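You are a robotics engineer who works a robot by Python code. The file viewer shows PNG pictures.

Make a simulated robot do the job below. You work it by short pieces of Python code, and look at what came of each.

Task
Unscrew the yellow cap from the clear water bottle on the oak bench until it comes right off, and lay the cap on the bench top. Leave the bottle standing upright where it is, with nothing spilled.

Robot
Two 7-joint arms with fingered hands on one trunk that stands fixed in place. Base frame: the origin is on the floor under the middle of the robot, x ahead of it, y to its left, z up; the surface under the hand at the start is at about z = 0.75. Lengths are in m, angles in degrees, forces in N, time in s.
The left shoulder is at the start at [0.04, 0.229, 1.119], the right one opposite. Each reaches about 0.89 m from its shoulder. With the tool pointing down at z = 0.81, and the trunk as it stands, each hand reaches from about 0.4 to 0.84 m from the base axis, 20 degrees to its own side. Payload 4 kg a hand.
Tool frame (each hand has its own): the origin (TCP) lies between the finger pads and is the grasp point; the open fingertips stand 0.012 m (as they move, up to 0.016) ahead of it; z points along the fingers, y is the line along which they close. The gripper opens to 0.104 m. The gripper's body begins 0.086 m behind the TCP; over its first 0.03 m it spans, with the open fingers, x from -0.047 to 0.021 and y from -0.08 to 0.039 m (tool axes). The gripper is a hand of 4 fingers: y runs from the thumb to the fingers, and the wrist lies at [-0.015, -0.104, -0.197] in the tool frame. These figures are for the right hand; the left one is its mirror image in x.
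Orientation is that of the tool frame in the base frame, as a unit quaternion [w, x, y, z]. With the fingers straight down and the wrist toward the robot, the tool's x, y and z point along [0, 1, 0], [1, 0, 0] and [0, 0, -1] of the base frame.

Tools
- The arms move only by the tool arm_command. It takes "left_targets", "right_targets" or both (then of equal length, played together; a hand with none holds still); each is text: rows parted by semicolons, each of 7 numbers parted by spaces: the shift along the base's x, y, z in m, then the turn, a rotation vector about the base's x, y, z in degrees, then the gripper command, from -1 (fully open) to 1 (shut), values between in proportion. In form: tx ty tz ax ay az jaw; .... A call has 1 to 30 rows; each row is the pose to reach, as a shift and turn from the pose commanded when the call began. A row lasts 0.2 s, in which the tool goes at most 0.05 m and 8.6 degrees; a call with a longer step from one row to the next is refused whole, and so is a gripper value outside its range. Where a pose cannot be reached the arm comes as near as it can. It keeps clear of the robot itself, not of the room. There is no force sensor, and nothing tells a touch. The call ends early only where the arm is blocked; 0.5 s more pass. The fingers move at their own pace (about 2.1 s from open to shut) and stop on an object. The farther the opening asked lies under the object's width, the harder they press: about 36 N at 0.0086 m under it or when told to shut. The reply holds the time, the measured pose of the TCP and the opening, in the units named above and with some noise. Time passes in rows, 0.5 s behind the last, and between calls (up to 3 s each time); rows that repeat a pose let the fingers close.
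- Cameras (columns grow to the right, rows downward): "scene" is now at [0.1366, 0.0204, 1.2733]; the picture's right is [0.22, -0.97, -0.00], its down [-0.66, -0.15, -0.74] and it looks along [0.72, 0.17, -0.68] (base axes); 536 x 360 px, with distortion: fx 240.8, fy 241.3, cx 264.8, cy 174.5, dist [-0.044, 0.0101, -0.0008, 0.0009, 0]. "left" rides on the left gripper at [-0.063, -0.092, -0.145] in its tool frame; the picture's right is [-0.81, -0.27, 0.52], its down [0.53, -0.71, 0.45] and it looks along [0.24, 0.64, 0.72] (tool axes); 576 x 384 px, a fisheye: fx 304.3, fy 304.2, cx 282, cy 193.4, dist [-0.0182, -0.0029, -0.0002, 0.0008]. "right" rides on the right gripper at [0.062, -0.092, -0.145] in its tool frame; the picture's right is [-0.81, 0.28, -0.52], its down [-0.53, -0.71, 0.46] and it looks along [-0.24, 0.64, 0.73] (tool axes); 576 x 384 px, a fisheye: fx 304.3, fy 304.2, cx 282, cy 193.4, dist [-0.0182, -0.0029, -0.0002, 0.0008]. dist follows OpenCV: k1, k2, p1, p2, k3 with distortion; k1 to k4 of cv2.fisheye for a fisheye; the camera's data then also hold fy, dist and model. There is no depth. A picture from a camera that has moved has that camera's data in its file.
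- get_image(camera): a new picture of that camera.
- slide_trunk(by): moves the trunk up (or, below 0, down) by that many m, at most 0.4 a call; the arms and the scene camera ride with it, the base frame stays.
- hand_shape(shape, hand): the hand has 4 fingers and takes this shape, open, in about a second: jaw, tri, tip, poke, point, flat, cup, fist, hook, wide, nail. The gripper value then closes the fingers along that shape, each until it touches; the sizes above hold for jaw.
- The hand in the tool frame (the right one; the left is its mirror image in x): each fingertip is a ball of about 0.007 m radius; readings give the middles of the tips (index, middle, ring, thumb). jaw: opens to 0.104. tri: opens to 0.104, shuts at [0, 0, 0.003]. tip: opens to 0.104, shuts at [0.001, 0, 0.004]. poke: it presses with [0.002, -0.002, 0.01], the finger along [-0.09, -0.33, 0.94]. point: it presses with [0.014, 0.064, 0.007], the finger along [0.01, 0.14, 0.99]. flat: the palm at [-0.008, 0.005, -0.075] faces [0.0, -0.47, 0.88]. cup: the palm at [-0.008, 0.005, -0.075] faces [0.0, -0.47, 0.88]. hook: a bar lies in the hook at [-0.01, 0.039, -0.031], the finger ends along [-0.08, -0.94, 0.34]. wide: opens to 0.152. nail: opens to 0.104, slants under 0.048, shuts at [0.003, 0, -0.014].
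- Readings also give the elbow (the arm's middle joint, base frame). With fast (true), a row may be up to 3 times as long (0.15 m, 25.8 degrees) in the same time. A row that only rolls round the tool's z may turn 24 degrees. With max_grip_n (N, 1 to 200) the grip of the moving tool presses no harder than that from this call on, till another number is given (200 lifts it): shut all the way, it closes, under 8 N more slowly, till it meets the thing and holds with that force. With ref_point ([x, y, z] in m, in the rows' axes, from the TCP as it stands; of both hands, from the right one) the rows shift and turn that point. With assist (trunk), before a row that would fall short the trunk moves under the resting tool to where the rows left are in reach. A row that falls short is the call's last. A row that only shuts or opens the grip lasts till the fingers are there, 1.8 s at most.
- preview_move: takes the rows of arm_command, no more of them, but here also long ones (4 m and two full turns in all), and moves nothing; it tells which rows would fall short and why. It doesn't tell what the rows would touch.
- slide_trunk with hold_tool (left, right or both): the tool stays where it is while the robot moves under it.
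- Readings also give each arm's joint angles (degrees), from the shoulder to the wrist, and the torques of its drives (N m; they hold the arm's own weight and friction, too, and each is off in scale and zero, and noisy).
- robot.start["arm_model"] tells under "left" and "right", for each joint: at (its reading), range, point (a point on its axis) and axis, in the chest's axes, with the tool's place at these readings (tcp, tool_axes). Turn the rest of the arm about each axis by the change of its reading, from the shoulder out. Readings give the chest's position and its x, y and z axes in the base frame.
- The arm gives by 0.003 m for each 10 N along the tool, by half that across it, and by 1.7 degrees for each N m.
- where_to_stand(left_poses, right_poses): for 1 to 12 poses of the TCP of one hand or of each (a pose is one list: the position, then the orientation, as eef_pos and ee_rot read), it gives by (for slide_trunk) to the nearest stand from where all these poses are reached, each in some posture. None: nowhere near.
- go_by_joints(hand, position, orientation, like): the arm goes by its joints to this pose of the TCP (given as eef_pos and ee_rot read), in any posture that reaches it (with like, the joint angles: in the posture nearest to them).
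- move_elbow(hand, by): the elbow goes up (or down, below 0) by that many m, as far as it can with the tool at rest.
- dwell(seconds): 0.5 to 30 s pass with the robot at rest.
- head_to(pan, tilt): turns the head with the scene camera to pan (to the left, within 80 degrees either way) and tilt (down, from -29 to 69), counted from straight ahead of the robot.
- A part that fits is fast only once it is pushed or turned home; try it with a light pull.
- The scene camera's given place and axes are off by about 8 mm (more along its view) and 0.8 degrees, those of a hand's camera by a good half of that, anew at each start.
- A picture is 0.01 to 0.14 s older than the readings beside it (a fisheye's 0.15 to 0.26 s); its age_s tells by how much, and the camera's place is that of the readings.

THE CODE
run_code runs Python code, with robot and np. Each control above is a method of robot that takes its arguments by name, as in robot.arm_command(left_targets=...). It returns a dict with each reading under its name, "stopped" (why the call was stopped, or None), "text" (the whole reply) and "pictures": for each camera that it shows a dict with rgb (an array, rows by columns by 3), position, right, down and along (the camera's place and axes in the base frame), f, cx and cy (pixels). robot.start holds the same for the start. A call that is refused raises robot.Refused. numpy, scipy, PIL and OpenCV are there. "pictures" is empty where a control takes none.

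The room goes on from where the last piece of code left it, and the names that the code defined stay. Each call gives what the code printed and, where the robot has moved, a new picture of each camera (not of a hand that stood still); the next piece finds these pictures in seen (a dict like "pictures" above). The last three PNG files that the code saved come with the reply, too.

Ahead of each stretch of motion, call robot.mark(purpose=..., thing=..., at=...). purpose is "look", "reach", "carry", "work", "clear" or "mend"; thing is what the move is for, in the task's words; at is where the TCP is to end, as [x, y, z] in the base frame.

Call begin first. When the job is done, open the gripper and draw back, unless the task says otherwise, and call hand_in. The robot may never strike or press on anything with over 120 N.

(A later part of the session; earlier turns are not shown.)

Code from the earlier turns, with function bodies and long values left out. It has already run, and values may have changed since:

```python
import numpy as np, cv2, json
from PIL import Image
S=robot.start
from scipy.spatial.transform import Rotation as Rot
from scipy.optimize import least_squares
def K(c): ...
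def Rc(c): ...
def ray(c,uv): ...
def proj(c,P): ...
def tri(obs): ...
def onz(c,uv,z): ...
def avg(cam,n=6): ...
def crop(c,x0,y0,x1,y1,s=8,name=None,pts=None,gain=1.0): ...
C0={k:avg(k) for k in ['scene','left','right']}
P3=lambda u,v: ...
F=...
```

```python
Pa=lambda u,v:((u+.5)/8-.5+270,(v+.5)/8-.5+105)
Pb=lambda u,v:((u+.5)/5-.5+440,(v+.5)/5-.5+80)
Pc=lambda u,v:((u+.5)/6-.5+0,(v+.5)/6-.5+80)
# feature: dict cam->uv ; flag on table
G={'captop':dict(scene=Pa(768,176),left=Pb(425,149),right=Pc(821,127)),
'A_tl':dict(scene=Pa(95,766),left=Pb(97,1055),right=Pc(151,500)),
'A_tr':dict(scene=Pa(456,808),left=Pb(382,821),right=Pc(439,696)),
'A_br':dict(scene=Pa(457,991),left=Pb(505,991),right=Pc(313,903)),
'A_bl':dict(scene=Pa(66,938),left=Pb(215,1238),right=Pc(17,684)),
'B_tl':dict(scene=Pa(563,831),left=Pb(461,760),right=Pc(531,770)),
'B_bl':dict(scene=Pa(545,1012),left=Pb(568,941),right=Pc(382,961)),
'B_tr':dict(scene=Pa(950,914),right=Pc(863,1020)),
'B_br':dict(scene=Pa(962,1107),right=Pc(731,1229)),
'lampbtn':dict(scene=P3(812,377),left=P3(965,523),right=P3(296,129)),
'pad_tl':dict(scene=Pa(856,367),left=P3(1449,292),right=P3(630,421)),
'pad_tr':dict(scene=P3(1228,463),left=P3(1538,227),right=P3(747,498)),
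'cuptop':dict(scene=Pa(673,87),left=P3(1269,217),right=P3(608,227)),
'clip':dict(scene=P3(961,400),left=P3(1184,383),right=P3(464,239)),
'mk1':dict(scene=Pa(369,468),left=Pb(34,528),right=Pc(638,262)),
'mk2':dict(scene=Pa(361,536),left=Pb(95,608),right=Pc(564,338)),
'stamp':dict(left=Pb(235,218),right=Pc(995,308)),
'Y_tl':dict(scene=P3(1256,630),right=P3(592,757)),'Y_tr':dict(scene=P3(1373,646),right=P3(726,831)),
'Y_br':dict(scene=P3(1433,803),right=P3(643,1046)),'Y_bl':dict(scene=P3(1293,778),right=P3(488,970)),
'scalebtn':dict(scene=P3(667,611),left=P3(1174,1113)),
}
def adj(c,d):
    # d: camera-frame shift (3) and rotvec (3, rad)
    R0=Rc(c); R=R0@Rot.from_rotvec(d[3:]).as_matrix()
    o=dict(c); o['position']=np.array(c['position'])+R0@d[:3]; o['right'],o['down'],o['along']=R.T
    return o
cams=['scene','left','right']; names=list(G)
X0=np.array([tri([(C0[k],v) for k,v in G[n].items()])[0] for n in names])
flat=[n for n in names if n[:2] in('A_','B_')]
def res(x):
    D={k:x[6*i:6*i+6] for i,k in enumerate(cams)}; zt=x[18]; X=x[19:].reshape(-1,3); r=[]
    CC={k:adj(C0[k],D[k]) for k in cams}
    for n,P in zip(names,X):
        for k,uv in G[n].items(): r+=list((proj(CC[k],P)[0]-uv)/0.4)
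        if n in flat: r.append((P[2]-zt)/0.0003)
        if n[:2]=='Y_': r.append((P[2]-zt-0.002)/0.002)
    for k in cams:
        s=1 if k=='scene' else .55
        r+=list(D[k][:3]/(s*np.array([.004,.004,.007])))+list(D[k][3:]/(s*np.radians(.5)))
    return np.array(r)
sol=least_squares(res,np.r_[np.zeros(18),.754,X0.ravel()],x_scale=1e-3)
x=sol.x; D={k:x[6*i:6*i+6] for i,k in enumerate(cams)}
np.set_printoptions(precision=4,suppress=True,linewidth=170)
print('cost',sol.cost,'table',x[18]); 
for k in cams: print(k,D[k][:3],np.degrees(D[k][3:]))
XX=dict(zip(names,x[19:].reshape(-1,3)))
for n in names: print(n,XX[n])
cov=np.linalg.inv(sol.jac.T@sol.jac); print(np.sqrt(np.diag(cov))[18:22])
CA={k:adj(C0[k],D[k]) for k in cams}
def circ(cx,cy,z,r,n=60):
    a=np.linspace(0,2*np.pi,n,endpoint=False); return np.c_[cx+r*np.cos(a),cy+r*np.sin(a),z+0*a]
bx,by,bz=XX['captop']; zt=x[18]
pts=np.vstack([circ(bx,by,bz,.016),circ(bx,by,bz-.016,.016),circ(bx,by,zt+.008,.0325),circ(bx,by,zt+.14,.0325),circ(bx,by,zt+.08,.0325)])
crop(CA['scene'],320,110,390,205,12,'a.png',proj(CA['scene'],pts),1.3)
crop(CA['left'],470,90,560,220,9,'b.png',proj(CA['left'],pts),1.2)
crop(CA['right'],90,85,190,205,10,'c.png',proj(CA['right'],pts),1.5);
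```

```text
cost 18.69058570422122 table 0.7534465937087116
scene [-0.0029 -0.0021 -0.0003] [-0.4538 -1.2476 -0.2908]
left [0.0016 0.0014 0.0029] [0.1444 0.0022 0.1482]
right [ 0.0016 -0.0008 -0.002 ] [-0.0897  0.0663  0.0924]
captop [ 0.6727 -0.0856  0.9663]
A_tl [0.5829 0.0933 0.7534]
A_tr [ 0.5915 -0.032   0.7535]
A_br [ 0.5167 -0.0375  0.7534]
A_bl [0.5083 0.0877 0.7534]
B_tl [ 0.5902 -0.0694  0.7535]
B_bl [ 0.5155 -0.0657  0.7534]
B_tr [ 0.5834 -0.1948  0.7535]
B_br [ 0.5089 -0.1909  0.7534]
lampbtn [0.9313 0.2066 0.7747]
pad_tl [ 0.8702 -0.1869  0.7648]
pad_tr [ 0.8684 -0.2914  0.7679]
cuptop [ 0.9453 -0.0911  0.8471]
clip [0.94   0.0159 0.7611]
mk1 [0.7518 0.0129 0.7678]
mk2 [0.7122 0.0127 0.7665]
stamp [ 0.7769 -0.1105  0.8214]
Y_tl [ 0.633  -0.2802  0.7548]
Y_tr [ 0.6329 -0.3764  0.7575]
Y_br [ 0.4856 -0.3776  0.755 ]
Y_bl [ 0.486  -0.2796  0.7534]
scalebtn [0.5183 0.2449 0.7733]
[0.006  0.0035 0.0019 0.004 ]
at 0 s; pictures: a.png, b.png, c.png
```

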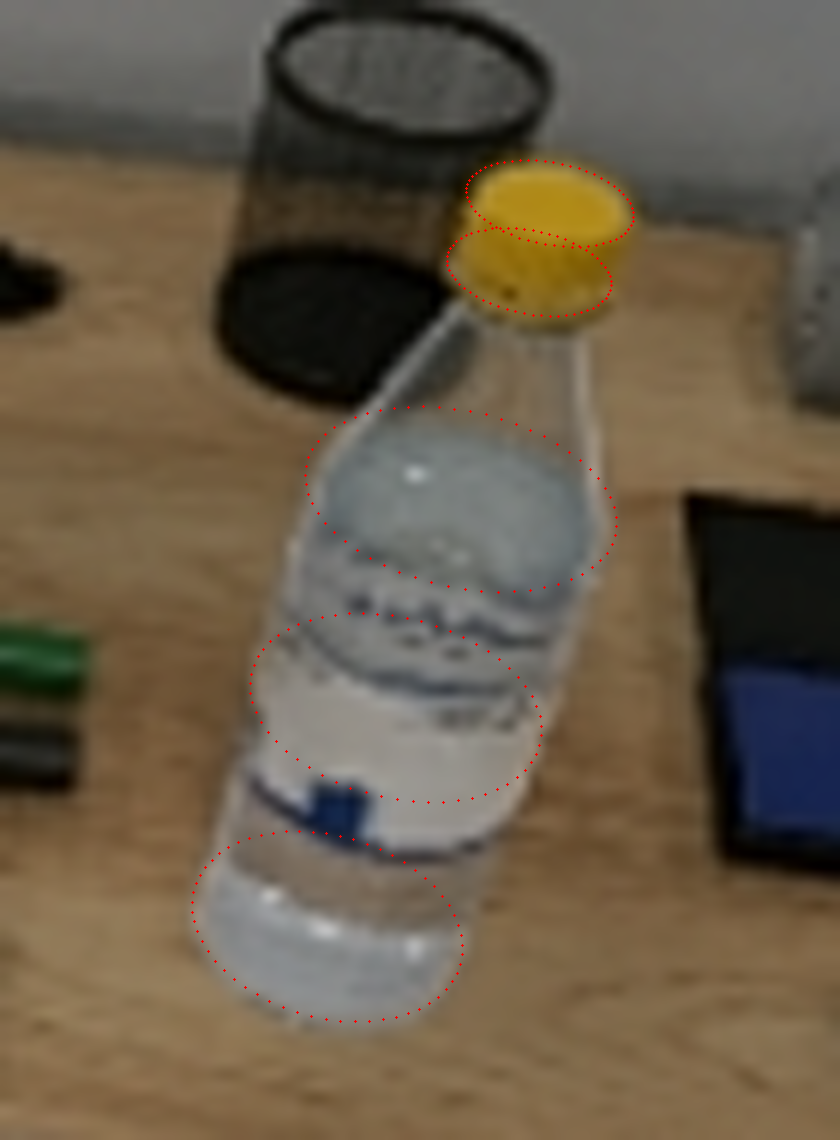

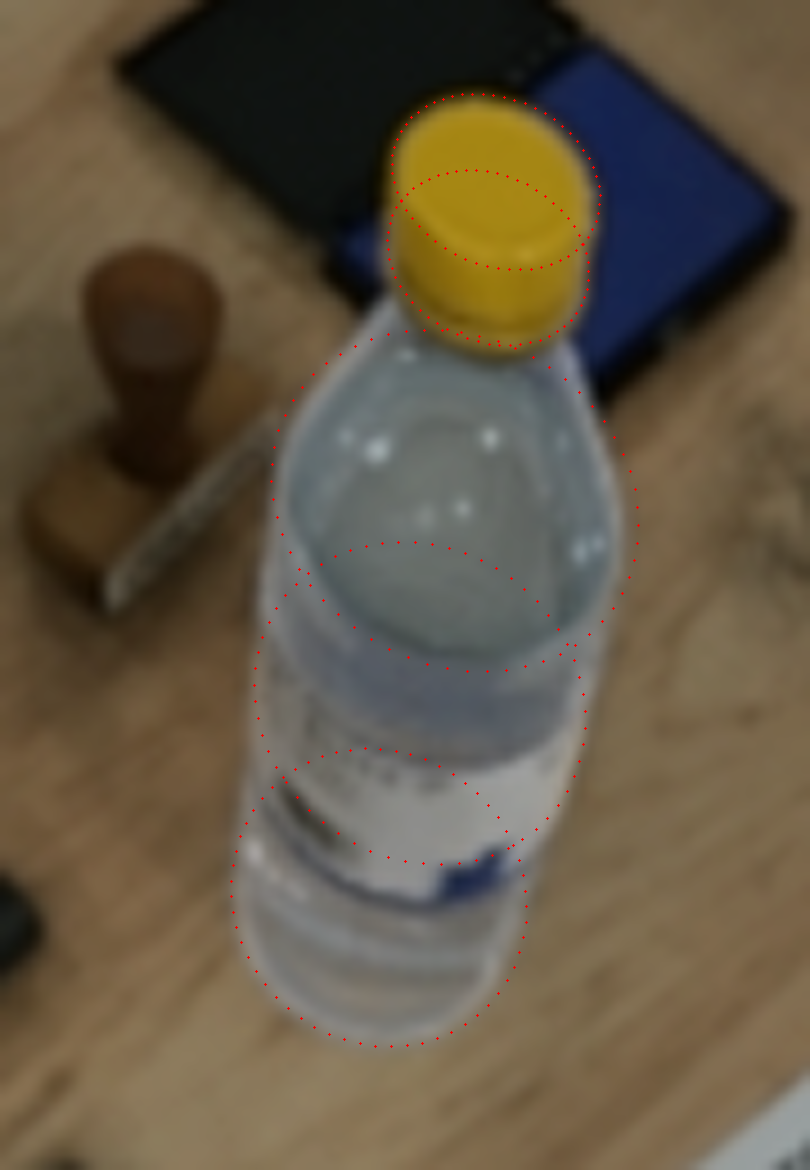

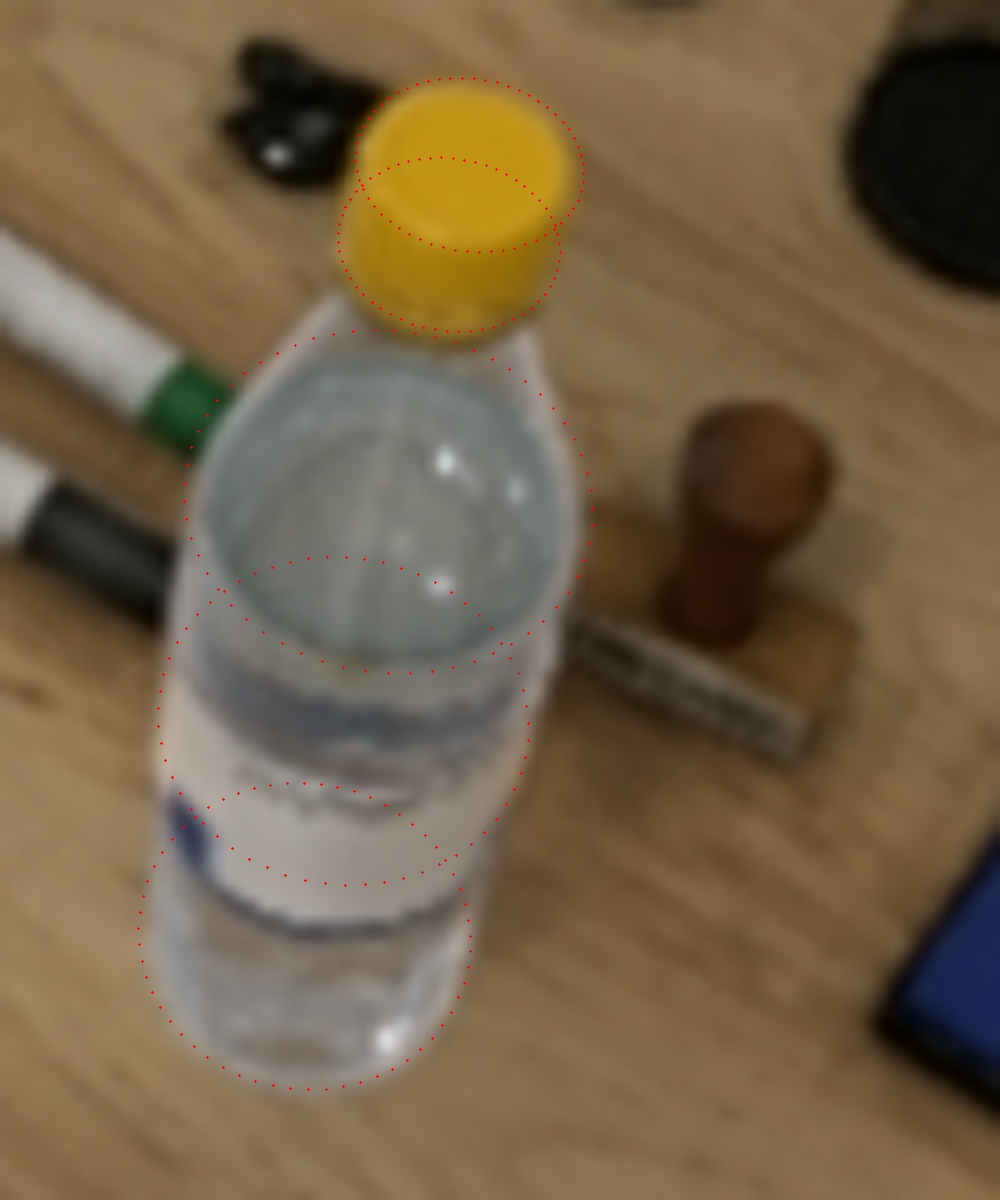

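```python
AM=S['arm_model']
def q2R(q): return Rot.from_quat([q[1],q[2],q[3],q[0]])
def R2q(R): x,y,z,w=R.as_quat(); return [float(w),float(x),float(y),float(z)]
def fk_chest(h,q):
    m=AM[h]; R=np.eye(3); t=np.zeros(3); pts=[]
    for i in range(7):
        p=np.array(m['point'][i]); a=np.array(m['axis'][i]); a=a/np.linalg.norm(a)
        pts.append(R@p+t)
        Ri=Rot.from_rotvec(a*np.radians(q[i]-m['at'][i])).as_matrix()
        t=R@(p-Ri@p)+t; R=R@Ri
    return R@np.array(m['tcp'])+t, R@np.array(m['tool_axes']).T, np.array(pts)
Rch=Rot.from_rotvec([0,0.027,0]).as_matrix()
def fk(h,q,dz=0):
    p,R,pts=fk_chest(h,q); o=np.array([0.0305,0,1.1178+dz])
    return Rch@p+o,Rch@R,pts@Rch.T+o
for h in ['left','right']: print(fk(h,S[h+'_joint angles'])[0],S[h+'_eef_pos'])
def ik(h,p,R,q0,dz=0,w=0.002):
    rg=np.array(AM[h]['range']); lo,hi=rg[:,0]+2,rg[:,1]-2
    q0=np.clip(q0,lo+.1,hi-.1)
    def f(q):
        P,RR,_=fk(h,q,dz); return np.r_[(P-p)*1000,Rot.from_matrix(RR@R.as_matrix().T).as_rotvec()*200,w*(q-q0)]
    s=least_squares(f,q0,bounds=(lo,hi)); return s.x,np.linalg.norm(s.fun[:6])
Rdown=Rot.from_matrix(np.array([[0,1,0],[1,0,0],[0,0,-1.]]).T)
def Rcap(psi): return Rot.from_euler('z',psi,degrees=True)*Rdown
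def Rside(yaw,pitch=0):
    R0=Rot.from_matrix(np.array([[0,0,-1],[0,1,0],[1,0,0.]]).T)
    return Rot.from_euler('z',yaw,degrees=True)*Rot.from_euler('y',pitch,degrees=True)*R0
B=np.array([0.6727,-0.0856]); ZT=0.7534; ZC=0.9663
for dz in [0,0.08]:
    print('dz',dz)
    for sgn in (1,-1):
        q=np.array(S['right_joint angles'])
        for psi in np.arange(0,150,15)*sgn:
            q,e=ik('right',np.r_[B,ZC-.005],Rcap(psi),q,dz)
            print(psi,q.round(0),round(e,1),fk('right',q,dz)[2][3].round(2))
    for yaw in (-30,-45,-60,-75,-90):
        q,e=ik('left',np.r_[B,.85],Rside(yaw),np.array([40,20,-30,70,0,0,0.]),dz)
        print('L',yaw,q.round(0),round(e,1),fk('left',q,dz)[2][3].round(2),fk('left',q,dz)[2][5].round(3))
# lamp shade
print('shade top',tri([(CA['scene'],P3(778,12)),(CA['left'],P3(575,180))]))
print('shade rim right',tri([(CA['scene'],P3(866,175)),(CA['left'],P3(1005,330))]))
for n,p in dict(e1=(445,645),e2=(1600,880),scale=(745,485),scale2=(690,635),tray=(1420,555),tray2=(1560,825),er1=(948,590),er2=(833,572)).items(): print(n,onz(CA['scene'],P3(*p),ZT))
```

```text
[0.5983 0.2016 1.1251] [0.5985, 0.2028, 1.1245]
[ 0.5022 -0.2792  1.12  ] [0.5017, -0.2797, 1.1202]
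dz 0
0 [ 73.  20. -56.  84.  40. -91.  48.] 0.0 [ 0.38 -0.32  1.03]
15 [ 73.  22. -54.  84.  47. -85.  33.] 0.0 [ 0.37 -0.34  1.03]
30 [ 72.  23. -52.  81.  56. -80.  15.] 0.0 [ 0.37 -0.34  1.03]
45 [ 72.  22. -50.  76.  65. -79.  -4.] 0.0 [ 0.37 -0.34  1.03]
60 [ 74.  20. -48.  68.  74. -81. -23.] 0.0 [ 0.38 -0.33  1.04]
75 [ 76.  17. -46.  58.  81. -86. -43.] 0.0 [ 0.39 -0.31  1.05]
90 [ 80.  12. -46.  44.  85. -93. -62.] 0.0 [ 0.39 -0.28  1.07]
105 [  89.    2.  -47.   17.   85. -100.  -88.] 0.0 [ 0.4  -0.22  1.13]
120 [  92.   -1.  -56.   11.   92. -104. -103.] 16.2 [ 0.4  -0.2   1.14]
135 [  93.   -2.  -70.   11.  103. -108. -116.] 31.0 [ 0.4  -0.19  1.14]
0 [ 73.  20. -56.  84.  40. -91.  48.] 0.0 [ 0.38 -0.32  1.03]
-15 [ 74.  16. -57.  82.  33. -99.  61.] 0.0 [ 0.38 -0.3   1.04]
-30 [  75.   12.  -58.   78.   28. -107.   73.] 0.0 [ 0.39 -0.28  1.04]
-45 [  77.    8.  -59.   71.   27. -113.   84.] 0.0 [ 0.39 -0.25  1.05]
-60 [  87.    6.  -75.   62.   43. -113.  103.] 0.0 [ 0.4  -0.24  1.1 ]
-75 [  93.    1.  -87.   49.   57. -113.  115.] 0.0 [ 0.4  -0.2   1.13]
-90 [  96.   -8.  -96.   31.   67. -113.  121.] 0.0 [ 0.39 -0.15  1.15]
-105 [  96.  -17. -108.   11.   80. -113.  125.] 10.6 [ 0.38 -0.1   1.14]
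-120 [  99.  -17. -141.   11.  120. -113.  138.] 26.1 [ 0.38 -0.11  1.14]
-135 [ 101.  -15. -145.   14.  132. -113.  153.] 39.4 [ 0.38 -0.12  1.15]
L -30 [ 19. -21. -27.  71.  90.  39. -11.] 0.0 [0.18 0.09 0.83] [ 0.45  -0.077  0.835]
L -45 [ 19. -13. -28.  78. 111.  24. -25.] 0.0 [0.19 0.14 0.81] [ 0.459 -0.02   0.835]
L -60 [ 17. -19. -10.  79.  34. -13.  42.] 0.0 [0.18 0.11 0.82] [0.484 0.033 0.835]
L -75 [ 28.   1. -29.  74.  68. -13.  36.] 0.0 [0.24 0.22 0.82] [0.521 0.078 0.835]
L -90 [ 32. -10.  -5.  62.  80. -44.   6.] 0.0 [0.26 0.16 0.84] [0.568 0.112 0.835]
dz 0.08
0 [ 66.  21. -58.  84.  34. -85.  49.] 0.0 [ 0.36 -0.33  1.07]
15 [ 66.  23. -57.  84.  43. -77.  34.] 0.0 [ 0.36 -0.34  1.07]
30 [ 66.  24. -55.  81.  53. -72.  15.] 0.0 [ 0.36 -0.35  1.08]
45 [ 66.  24. -53.  76.  64. -71.  -5.] 0.0 [ 0.36 -0.35  1.08]
60 [ 67.  22. -51.  68.  74. -73. -26.] 0.0 [ 0.36 -0.33  1.08]
75 [ 70.  18. -50.  58.  81. -79. -46.] 0.0 [ 0.37 -0.31  1.1 ]
90 [ 74.  13. -49.  44.  86. -87. -66.] 0.0 [ 0.39 -0.28  1.12]
105 [ 82.   2. -50.  17.  86. -94. -92.] 0.0 [ 0.4  -0.22  1.17]
120 [  85.   -1.  -58.   11.   92.  -99. -107.] 15.9 [ 0.4  -0.2   1.18]
135 [  86.   -2.  -65.   11.   96. -103. -120.] 30.4 [ 0.4  -0.19  1.18]
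0 [ 66.  21. -58.  84.  34. -85.  49.] 0.0 [ 0.36 -0.33  1.07]
-15 [ 66.  17. -59.  82.  28. -93.  63.] 0.0 [ 0.37 -0.3   1.07]
-30 [  67.   12.  -59.   78.   23. -101.   74.] 0.0 [ 0.37 -0.28  1.07]
-45 [  68.    7.  -58.   71.   19. -108.   85.] 0.0 [ 0.38 -0.25  1.08]
-60 [  71.    3.  -59.   62.   19. -113.   96.] 0.0 [ 0.39 -0.22  1.1 ]
-75 [  79.   -0.  -73.   49.   36. -113.  113.] 0.0 [ 0.39 -0.2   1.14]
-90 [  83.   -8.  -74.   31.   40. -113.  120.] 0.0 [ 0.39 -0.15  1.16]
-105 [  85.  -17.  -69.   11.   37. -110.  126.] 10.4 [ 0.38 -0.1   1.18]
-120 [  87.  -15.  -80.   11.   55. -113.  140.] 25.6 [ 0.38 -0.11  1.18]
-135 [  89.  -14.  -99.   11.   83. -113.  155.] 38.2 [ 0.38 -0.12  1.18]
L -30 [ 22. -21. -26.  53.  71.  41.  13.] 0.0 [0.19 0.09 0.91] [ 0.45  -0.077  0.835]
L -45 [ 17. -21. -13.  62.  48.  15.  27.] 0.0 [0.17 0.1  0.9 ] [ 0.459 -0.02   0.835]
L -60 [ 22.  -7. -27.  63.  44.   6.  50.] 0.0 [0.2  0.17 0.89] [0.484 0.033 0.835]
L -75 [ 38.   9. -58.  57.  43.  14.  84.] 0.0 [0.28 0.26 0.93] [0.521 0.078 0.835]
L -90 [ 36. -16.  13.  41.  82. -51. -19.] 0.0 [0.27 0.14 0.94] [0.568 0.112 0.835]
shade top (array([0.7521, 0.1931, 1.193 ]), [0.0022, 0.0022])
shade rim right (array([0.7153, 0.1198, 1.0919]), [0.006, 0.006])
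e1 [0.4473 0.4385 0.7534]
e2 [ 0.4496 -0.4726  0.7534]
scale [0.7265 0.2359 0.7534]
scale2 [0.5115 0.2233 0.7534]
tray [ 0.7758 -0.4659  0.7534]
tray2 [ 0.4881 -0.465   0.7534]
er1 [ 0.6203 -0.0001  0.7534]
er2 [0.6183 0.1124 0.7534]
at 0 s; pictures: none, as the robot has not moved
```

```python
def state(n=5):
    rs=[robot.get_image(camera='scene') for i in range(n)]
    return rs
rs=state(8)
print(rs[0].keys())
CMD={}
for h in ['left','right']:
    if h+'_eef_pos' in rs[0]:
        p=np.mean([r[h+'_eef_pos'] for r in rs],0); print(h,p,np.std([r[h+'_eef_pos'] for r in rs],0), np.mean([r[h+'_ee_rot'] for r in rs],0))
    else: p=np.array(S[h+'_eef_pos'])
    CMD[h]=[p,Rdown,-1.]
def rows(h,poses):
    p0,R0,_=CMD[h]
    return '; '.join(' '.join(f'{v:.5f}' for v in [*(p-p0),*np.degrees((R*R0.inv()).as_rotvec()),j]) for p,R,j in poses)
def steps(h,poses):
    ps=[tuple(CMD[h])]+list(poses)
    return np.array([[np.linalg.norm(b[0]-a[0]),np.degrees((b[1]*a[1].inv()).magnitude())] for a,b in zip(ps,ps[1:])])
def show(r,hs=('left','right')):
    print('t',r.get('t'),'stopped',r['stopped'])
    for h in hs:
        print(h,'pos',r[h+'_eef_pos'],'err mm',((np.array(r[h+'_eef_pos'])-CMD[h][0])*1000).round(1),'rot err',np.degrees((q2R(r[h+'_ee_rot'])*CMD[h][1].inv()).as_rotvec()).round(1),'w',r[h+'_grip_width'])
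        print('  q',r[h+'_joint angles'],'tau',r[h+'_joint torques'],'elb',r[h+'_elbow']); print('  tips',r[h+'_fingertips'])
    print('chest',r['chest position'])
def go(left=None,right=None,**kw):
    a={}
    if left: a['left_targets']=rows('left',left)
    if right: a['right_targets']=rows('right',right)
    r=robot.arm_command(**a,**kw)
    if left: CMD['left']=list(left[-1])
    if right: CMD['right']=list(right[-1])
    if r['stopped']: print(r['text'])
    return r
def bez(P,s):
    P=[np.array(p,float) for p in P]
    while len(P)>1: P=[a+(b-a)*s for a,b in zip(P,P[1:])]
    return P[0]
def slerp(R0,R1,s): return Rot.from_rotvec((R1*R0.inv()).as_rotvec()*s)*R0
sm=lambda s:(lambda u:u*u*(3-2*u))(min(max(s,0),1))
RL=Rside(-70,8); GL=np.r_[B,0.855]; zl=RL.as_matrix()[:,2]
p0=CMD['left'][0]
ctrl=[p0,p0+[-0.06,0,-0.07],np.array([0.585,0.15,0.89]),GL-0.19*zl,GL-0.09*zl,GL]
N=24; PL=[]
for i in range(1,N+1):
    s=sm(i/N)*0.6+0.4*i/N
    PL.append((bez(ctrl,s),slerp(Rdown,RL,sm(i/(N*0.72))),-1))
print(steps('left',PL).max(0))
for p,R,j in PL:
    b=R.inv().apply(np.r_[B,p[2]]-p)
    print(p.round(3),'bottle in tool',b.round(3),'finger',(p+R.apply([0,.074,0.01])).round(3),'wrist',(p+R.apply([.015,-.104,-.197])).round(3))
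print(robot.preview_move(left_targets=rows('left',PL))['text'])
```

```text
dict_keys(['stopped', 'text', 'taken', 'pictures'])
[0.0252 7.2801]
[0.593 0.203 1.117] bottle in tool [-0.288  0.079  0.004] finger [0.667 0.203 1.107] wrist [0.488 0.22  1.314]
[0.587 0.202 1.107] bottle in tool [-0.288  0.083  0.016] finger [0.661 0.202 1.098] wrist [0.481 0.226 1.302]
[0.581 0.2   1.094] bottle in tool [-0.286  0.084  0.034] finger [0.656 0.201 1.085] wrist [0.473 0.235 1.286]
[0.577 0.197 1.077] bottle in tool [-0.28   0.084  0.057] finger [0.651 0.198 1.069] wrist [0.465 0.245 1.264]
[0.573 0.192 1.058] bottle in tool [-0.271  0.081  0.084] finger [0.648 0.194 1.051] wrist [0.458 0.255 1.238]
[0.572 0.186 1.037] bottle in tool [-0.256  0.075  0.112] finger [0.646 0.189 1.031] wrist [0.451 0.265 1.207]
[0.572 0.178 1.014] bottle in tool [-0.236  0.068  0.138] finger [0.647 0.182 1.01 ] wrist [0.446 0.273 1.172]
[0.575 0.168 0.992] bottle in tool [-0.211  0.058  0.161] finger [0.649 0.173 0.988] wrist [0.443 0.278 1.134]
[0.579 0.156 0.97 ] bottle in tool [-0.182  0.048  0.178] finger [0.653 0.163 0.967] wrist [0.441 0.279 1.095]
[0.584 0.142 0.95 ] bottle in tool [-0.151  0.037  0.188] finger [0.658 0.151 0.948] wrist [0.441 0.276 1.056]
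[0.59  0.127 0.931] bottle in tool [-0.121  0.027  0.192] finger [0.664 0.137 0.93 ] wrist [0.442 0.269 1.019]
[0.597 0.11  0.916] bottle in tool [-0.092  0.019  0.188] finger [0.671 0.122 0.915] wrist [0.444 0.257 0.985]
[0.605 0.093 0.903] bottle in tool [-0.066  0.012  0.178] finger [0.678 0.106 0.902] wrist [0.447 0.242 0.954]
[0.612 0.074 0.892] bottle in tool [-0.046  0.007  0.164] finger [0.686 0.088 0.891] wrist [0.452 0.225 0.929]
[0.62  0.054 0.884] bottle in tool [-0.031  0.003  0.146] finger [0.693 0.07  0.883] wrist [0.457 0.205 0.908]
[0.628 0.035 0.877] bottle in tool [-0.021  0.001  0.127] finger [0.701 0.051 0.876] wrist [0.464 0.185 0.894]
[0.635 0.015 0.872] bottle in tool [-0.015  0.     0.107] finger [0.708 0.031 0.871] wrist [0.47  0.165 0.885]
[ 0.643 -0.004  0.868] bottle in tool [-0.012  0.     0.086] finger [0.716 0.012 0.867] wrist [0.477 0.146 0.881]
[ 0.649 -0.022  0.865] bottle in tool [-0.009  0.     0.067] finger [ 0.722 -0.006  0.864] wrist [0.484 0.128 0.877]
[ 0.656 -0.038  0.862] bottle in tool [-0.007  0.     0.05 ] finger [ 0.728 -0.022  0.861] wrist [0.49  0.111 0.875]
[ 0.661 -0.054  0.86 ] bottle in tool [-0.005  0.     0.034] finger [ 0.734 -0.038  0.858] wrist [0.496 0.096 0.872]
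[ 0.666 -0.067  0.858] bottle in tool [-0.003  0.     0.02 ] finger [ 0.739 -0.051  0.856] wrist [0.501 0.083 0.87 ]
[ 0.67  -0.077  0.856] bottle in tool [-0.001  0.     0.009] finger [ 0.743 -0.061  0.855] wrist [0.505 0.072 0.869]
[ 0.673 -0.086  0.855] bottle in tool [0. 0. 0.] finger [ 0.746 -0.07   0.854] wrist [0.508 0.064 0.868]
every row is in reach
left fingertips at the last pose, as now bent (base frame): [[0.726, -0.07, 0.861], [0.727, -0.068, 0.844], [0.726, -0.062, 0.828], [0.616, -0.108, 0.856]]
at 0 s; pictures: scene
```

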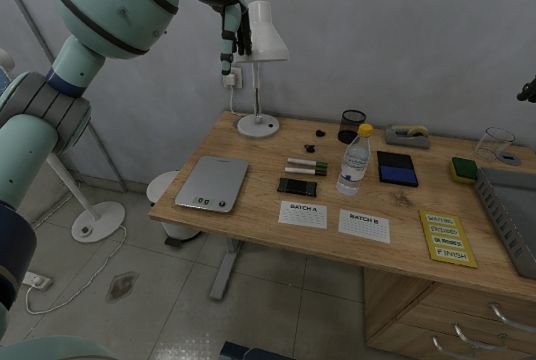

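```python
robot.mark(purpose='reach',thing='clear water bottle',at=GL.tolist())
r=go(left=PL); show(r); R1=r
```

```text
t 5.8 stopped None
left pos [0.6707, -0.0855, 0.8564] err mm [-2.   0.1  1.4] rot err [ 0.5 -0.   0.1] w 0.1033
  q [27.5, 1.1, -30.8, 81.7, 18.2, -20.8, 81.3] tau [14.23, -3.52, 2.88, 7.99, -0.11, 0.7, -0.12] elb [0.2196, 0.2215, 0.8249]
  tips [[-0.0059, 0.058, 0.003], [0.01, 0.0594, 0.0042], [0.0276, 0.0597, 0.0004], [0.0003, -0.0593, 0.002]]
right pos [0.5027, -0.2801, 1.1196] err mm [ 1.  -0.4 -0.6] rot err [-0.2  0.1 -0.1] w 0.1034
  q [77.2, 50.2, -33.0, 116.0, 67.2, -114.1, 45.2] tau [14.87, 2.06, 6.47, -2.01, -0.38, 0.53, 0.01] elb [0.2746, -0.4838, 1.0915]
  tips [[0.0059, 0.0582, 0.0029], [-0.0108, 0.0586, 0.0042], [-0.028, 0.0583, 0.0002], [0.0004, -0.0588, 0.0021]]
chest [0.015, -0.0007, 1.1182]
at 6 s; pictures: scene, left
```

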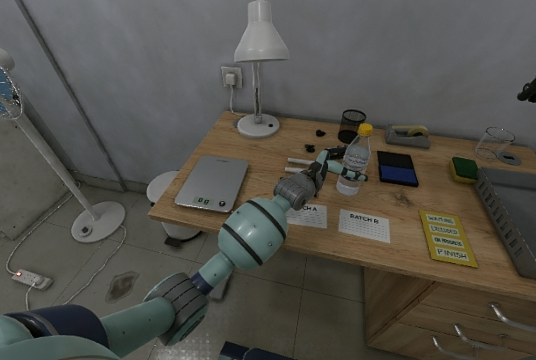

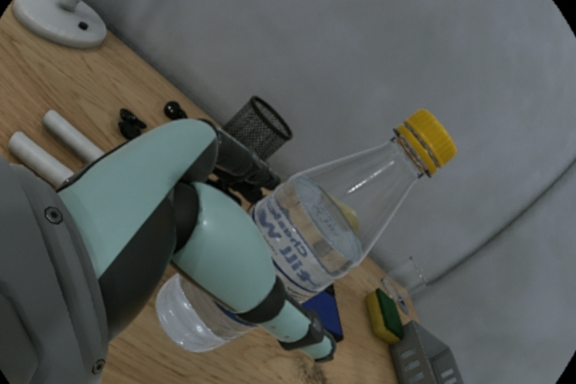

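```python
C1={k:avg(k) for k in ['scene','left','right']}
for k in C1: print(k,C1[k]['position'],C1[k]['along'])
CB={k:adj(C1[k],D[k]) for k in cams}
pts=np.vstack([circ(bx,by,bz,.0155),circ(bx,by,bz-.015,.0155),circ(bx,by,zt+.008,.032),circ(bx,by,zt+.14,.032),circ(bx,by,zt+.08,.032)]+[XX[n][None] for n in names])
tips=np.array(r['left_eef_pos'])+q2R(r['left_ee_rot']).apply(r['left_fingertips'])
pts=np.vstack([pts,tips])
crop(CB['left'],0,0,576,384,3,'a.png',proj(CB['left'],pts),1.2)
crop(CB['left'],375,95,475,195,10,'b.png',proj(CB['left'],pts),1.2)
crop(CB['right'],0,60,200,260,6,'c.png',proj(CB['right'],pts),1.5);
```

```text
scene [0.1364 0.0204 1.2723] [ 0.7166  0.1656 -0.6775]
left [0.5407 0.0091 0.9383] [ 0.8409 -0.417  -0.345 ]
right [ 0.4102 -0.2171  1.2638] [ 0.6431 -0.2475 -0.7247]
at 6 s; pictures: a.png, b.png, c.png
```

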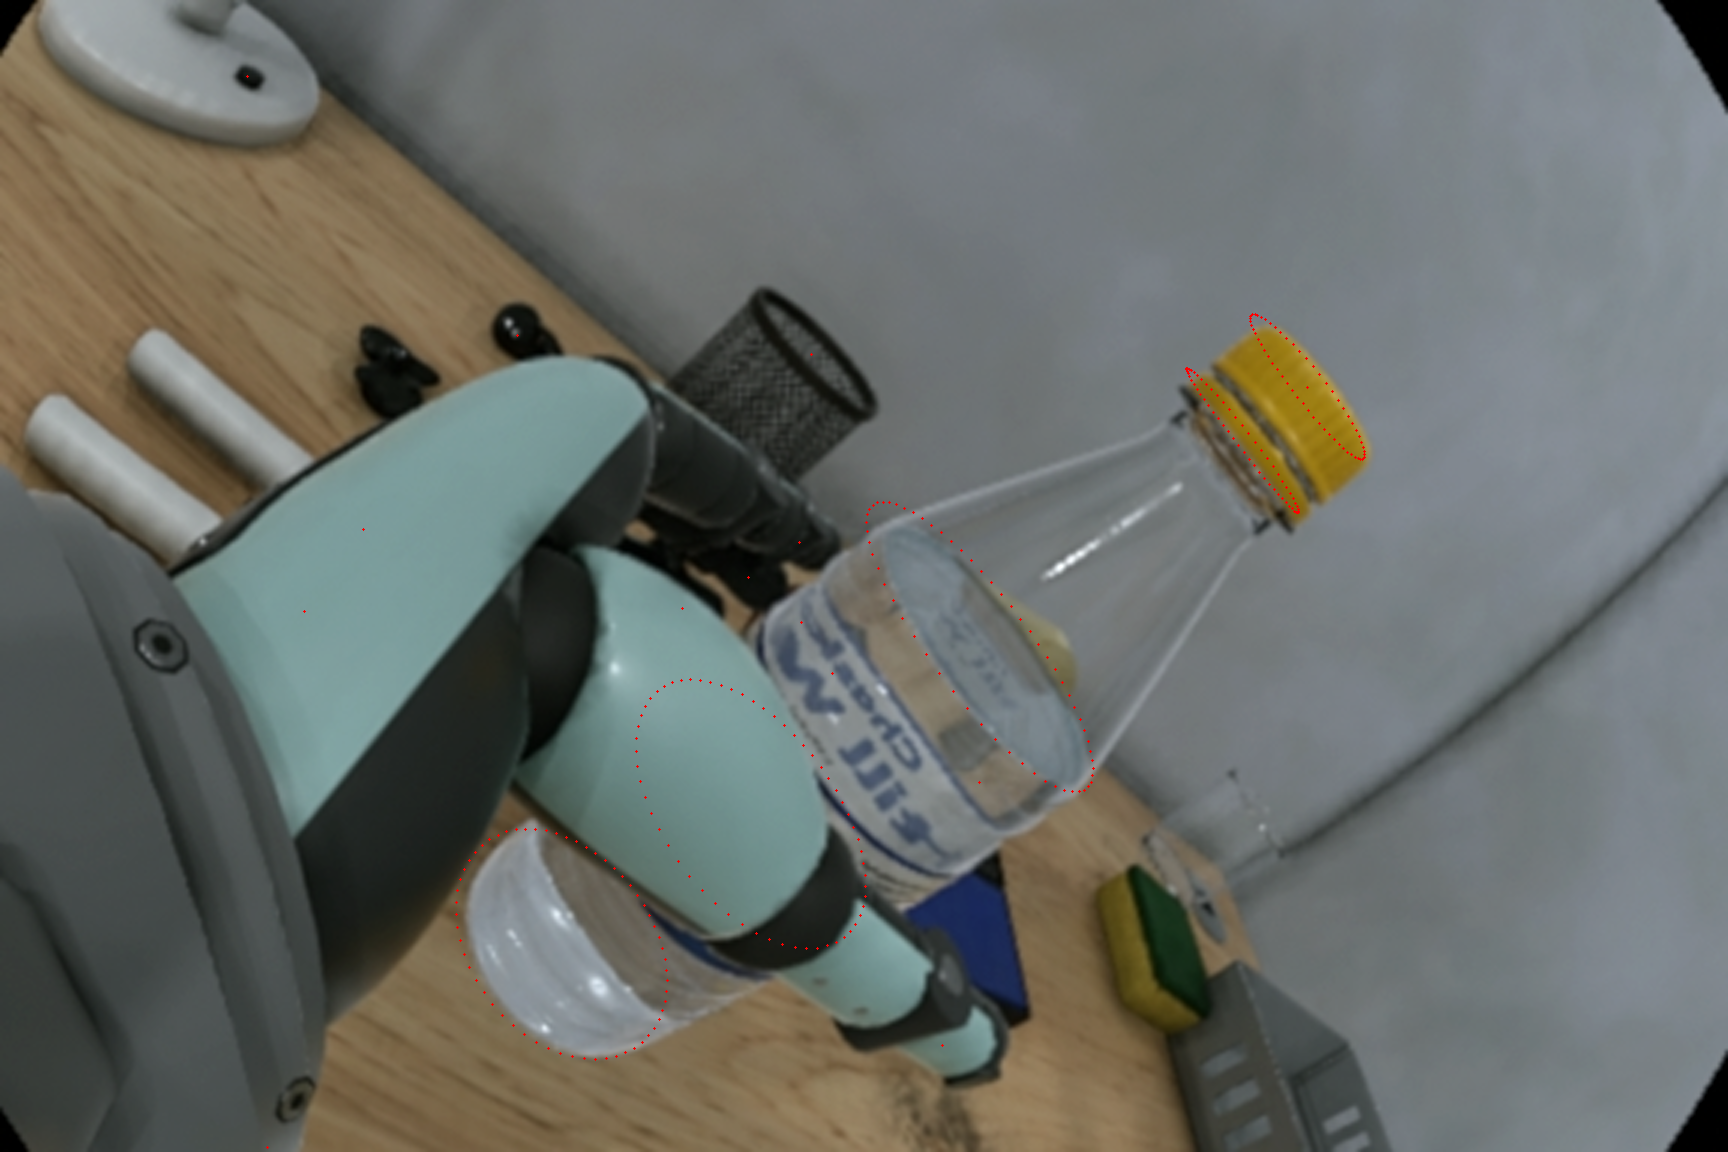

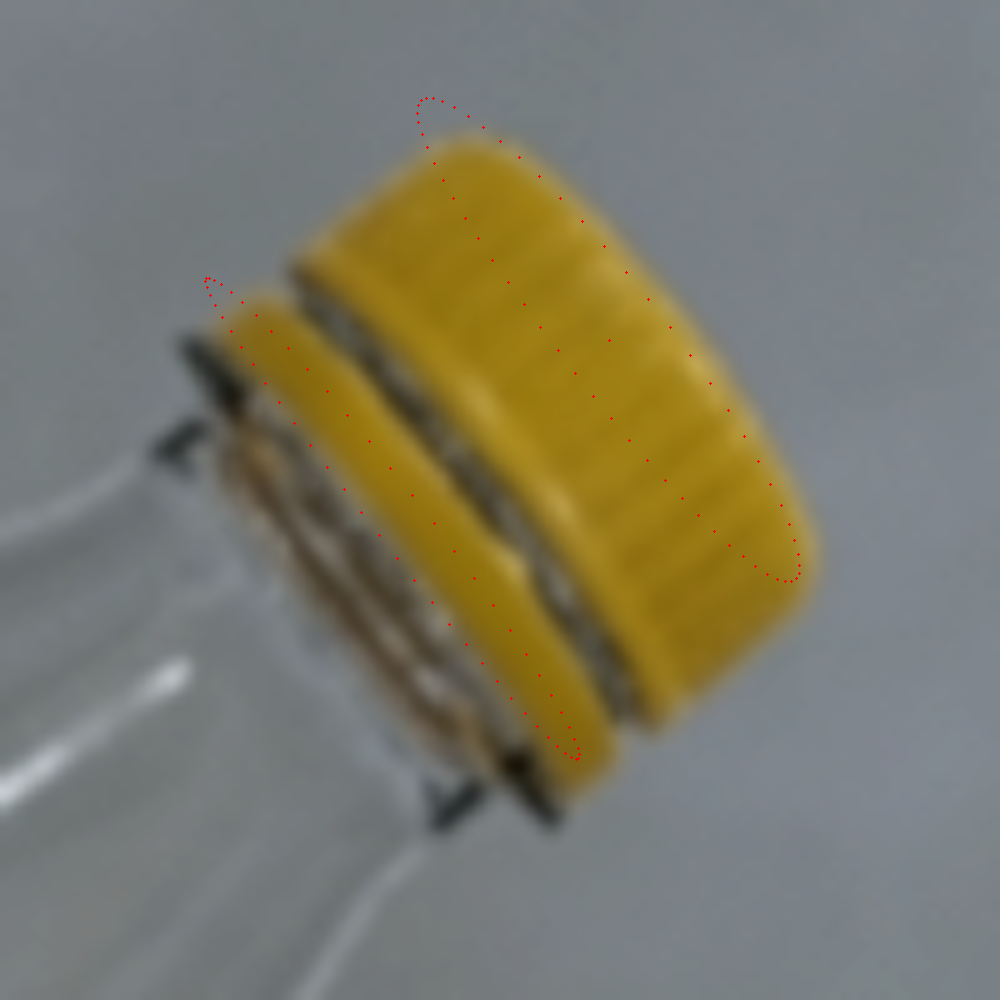

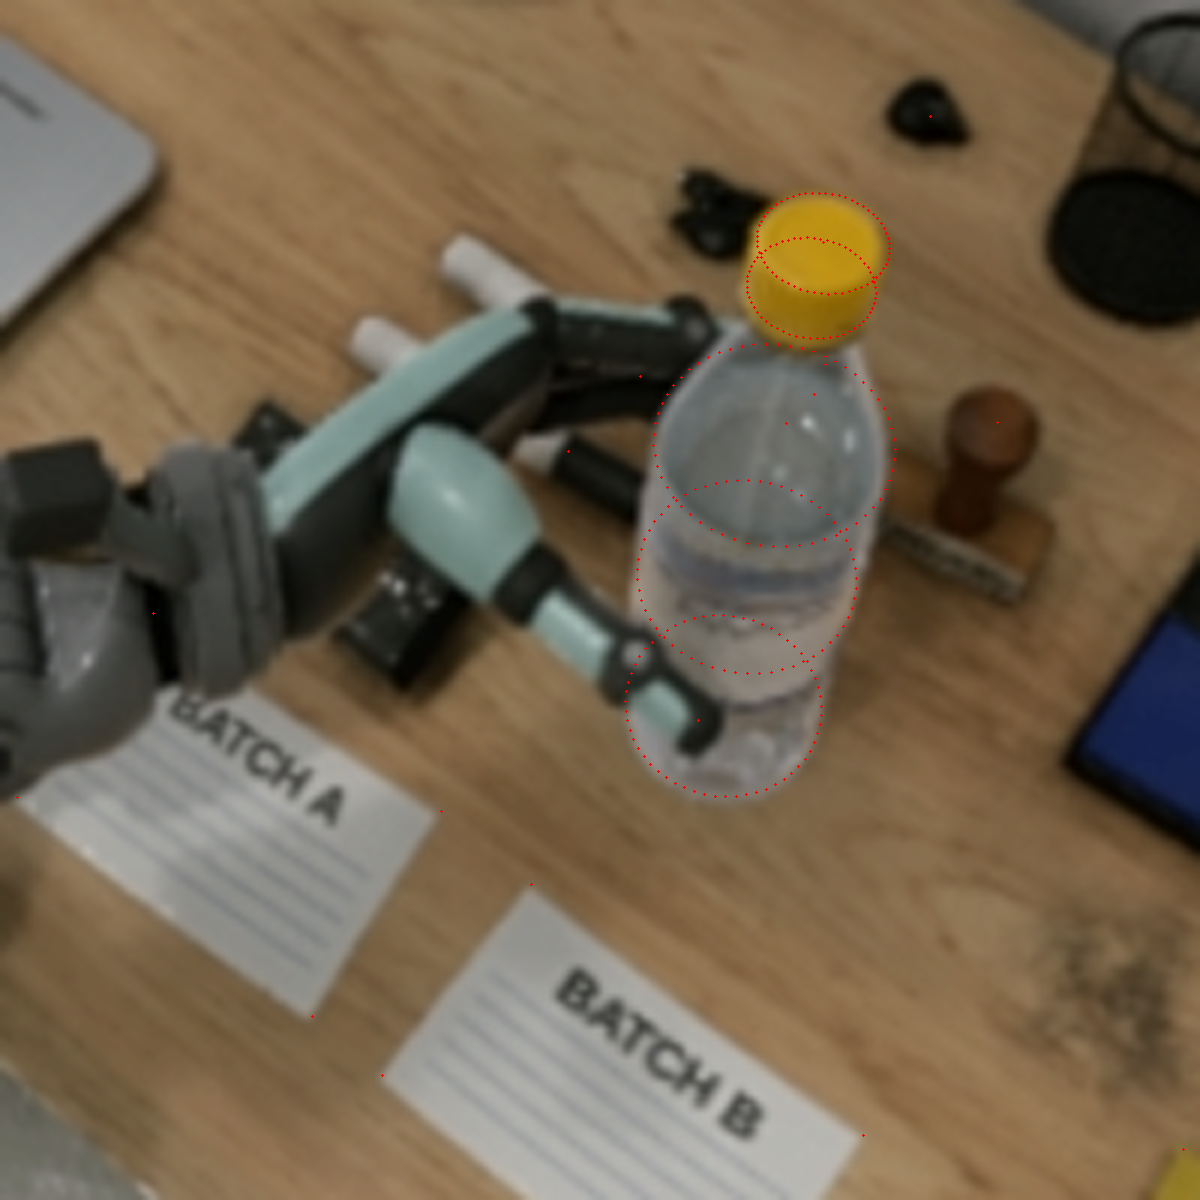

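```python
Pz=lambda x0,y0,s:(lambda u,v:((u+.5)/s-.5+x0,(v+.5)/s-.5+y0))
Pd=Pz(375,95,10); Pe=Pz(0,60,6)
OBS=[(C0[k],k,n,uv,0.4) for n in G for k,uv in G[n].items()]
OBS+=[(C1['left'],'left','captop',Pd(642,352),.7),(C1['left'],'left','lampbtn',P3(249,77),.6),(C1['left'],'left','cuptop',P3(815,355),.7),
      (C1['right'],'right','captop',Pe(819,242),.4)]
KN=[(C1['right'],'right',tips[3],Pe(697,722),1.0),(C1['left'],'left',tips[3],P3(960,1042),4.0),(C1['left'],'left',tips[0],P3(808,538),4.0)]
def BA(OBS,KN,x0,names):
    def res(x):
        Dd={k:x[6*i:6*i+6] for i,k in enumerate(cams)}; zt=x[18]; X=dict(zip(names,x[19:].reshape(-1,3))); r=[]; cache={}
        def cam(c,k):
            if id(c) not in cache: cache[id(c)]=adj(c,Dd[k])
            return cache[id(c)]
        for c,k,n,uv,s in OBS: r+=list((proj(cam(c,k),X[n])[0]-uv)/s)
        for c,k,P,uv,s in KN: r+=list((proj(cam(c,k),P)[0]-uv)/s)
        for n in names:
            if n in flat: r.append((X[n][2]-zt)/0.0003)
            if n[:2]=='Y_': r.append((X[n][2]-zt-0.002)/0.002)
        for k in cams:
            s=1 if k=='scene' else .55
            r+=list(Dd[k][:3]/(s*np.array([.004,.004,.007])))+list(Dd[k][3:]/(s*np.radians(.5)))
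        return np.array(r)
    sol=least_squares(res,x0,x_scale=1e-3); x=sol.x
    Dd={k:x[6*i:6*i+6] for i,k in enumerate(cams)}; X=dict(zip(names,x[19:].reshape(-1,3)))
    print('cost',sol.cost,'table',x[18],'cap',X['captop'],'sd',np.sqrt(np.diag(np.linalg.inv(sol.jac.T@sol.jac)))[18:22])
    for k in cams: print(k,Dd[k][:3],np.degrees(Dd[k][3:]))
    return x,Dd,X
x,D,XX=BA(OBS,KN,x,names)
bx,by,bz=XX['captop']; zt=x[18]
CB={k:adj(C1[k],D[k]) for k in cams}
pts=np.vstack([circ(bx,by,bz,.015),circ(bx,by,bz-.011,.015),circ(bx,by,zt+.008,.031),circ(bx,by,zt+.13,.032),tips])
crop(CB['left'],130,90,480,370,4,'a.png',proj(CB['left'],pts),1.2)
crop(CB['left'],375,95,475,195,8,'b.png',proj(CB['left'],pts),1.2)
crop(CB['scene'],290,110,390,210,10,'c.png',proj(CB['scene'],pts),1.3);
print('bottle axis in left tool',q2R(r['left_ee_rot']).inv().apply(np.array([bx,by,.856])-r['left_eef_pos']))
```

```text
cost 21.22729556740642 table 0.753965085557328 cap [ 0.6724 -0.0858  0.9674] sd [0.0022 0.0014 0.0006 0.001 ]
scene [-0.0034 -0.0025 -0.002 ] [-0.445  -1.21   -0.2672]
left [0.0001 0.0007 0.002 ] [0.1548 0.0918 0.2013]
right [ 0.0029 -0.001  -0.0031] [-0.1224  0.0419  0.1209]
bottle axis in left tool [0.0003 0.0015 0.0009]
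at 6 s; pictures: a.png, b.png, c.png
```

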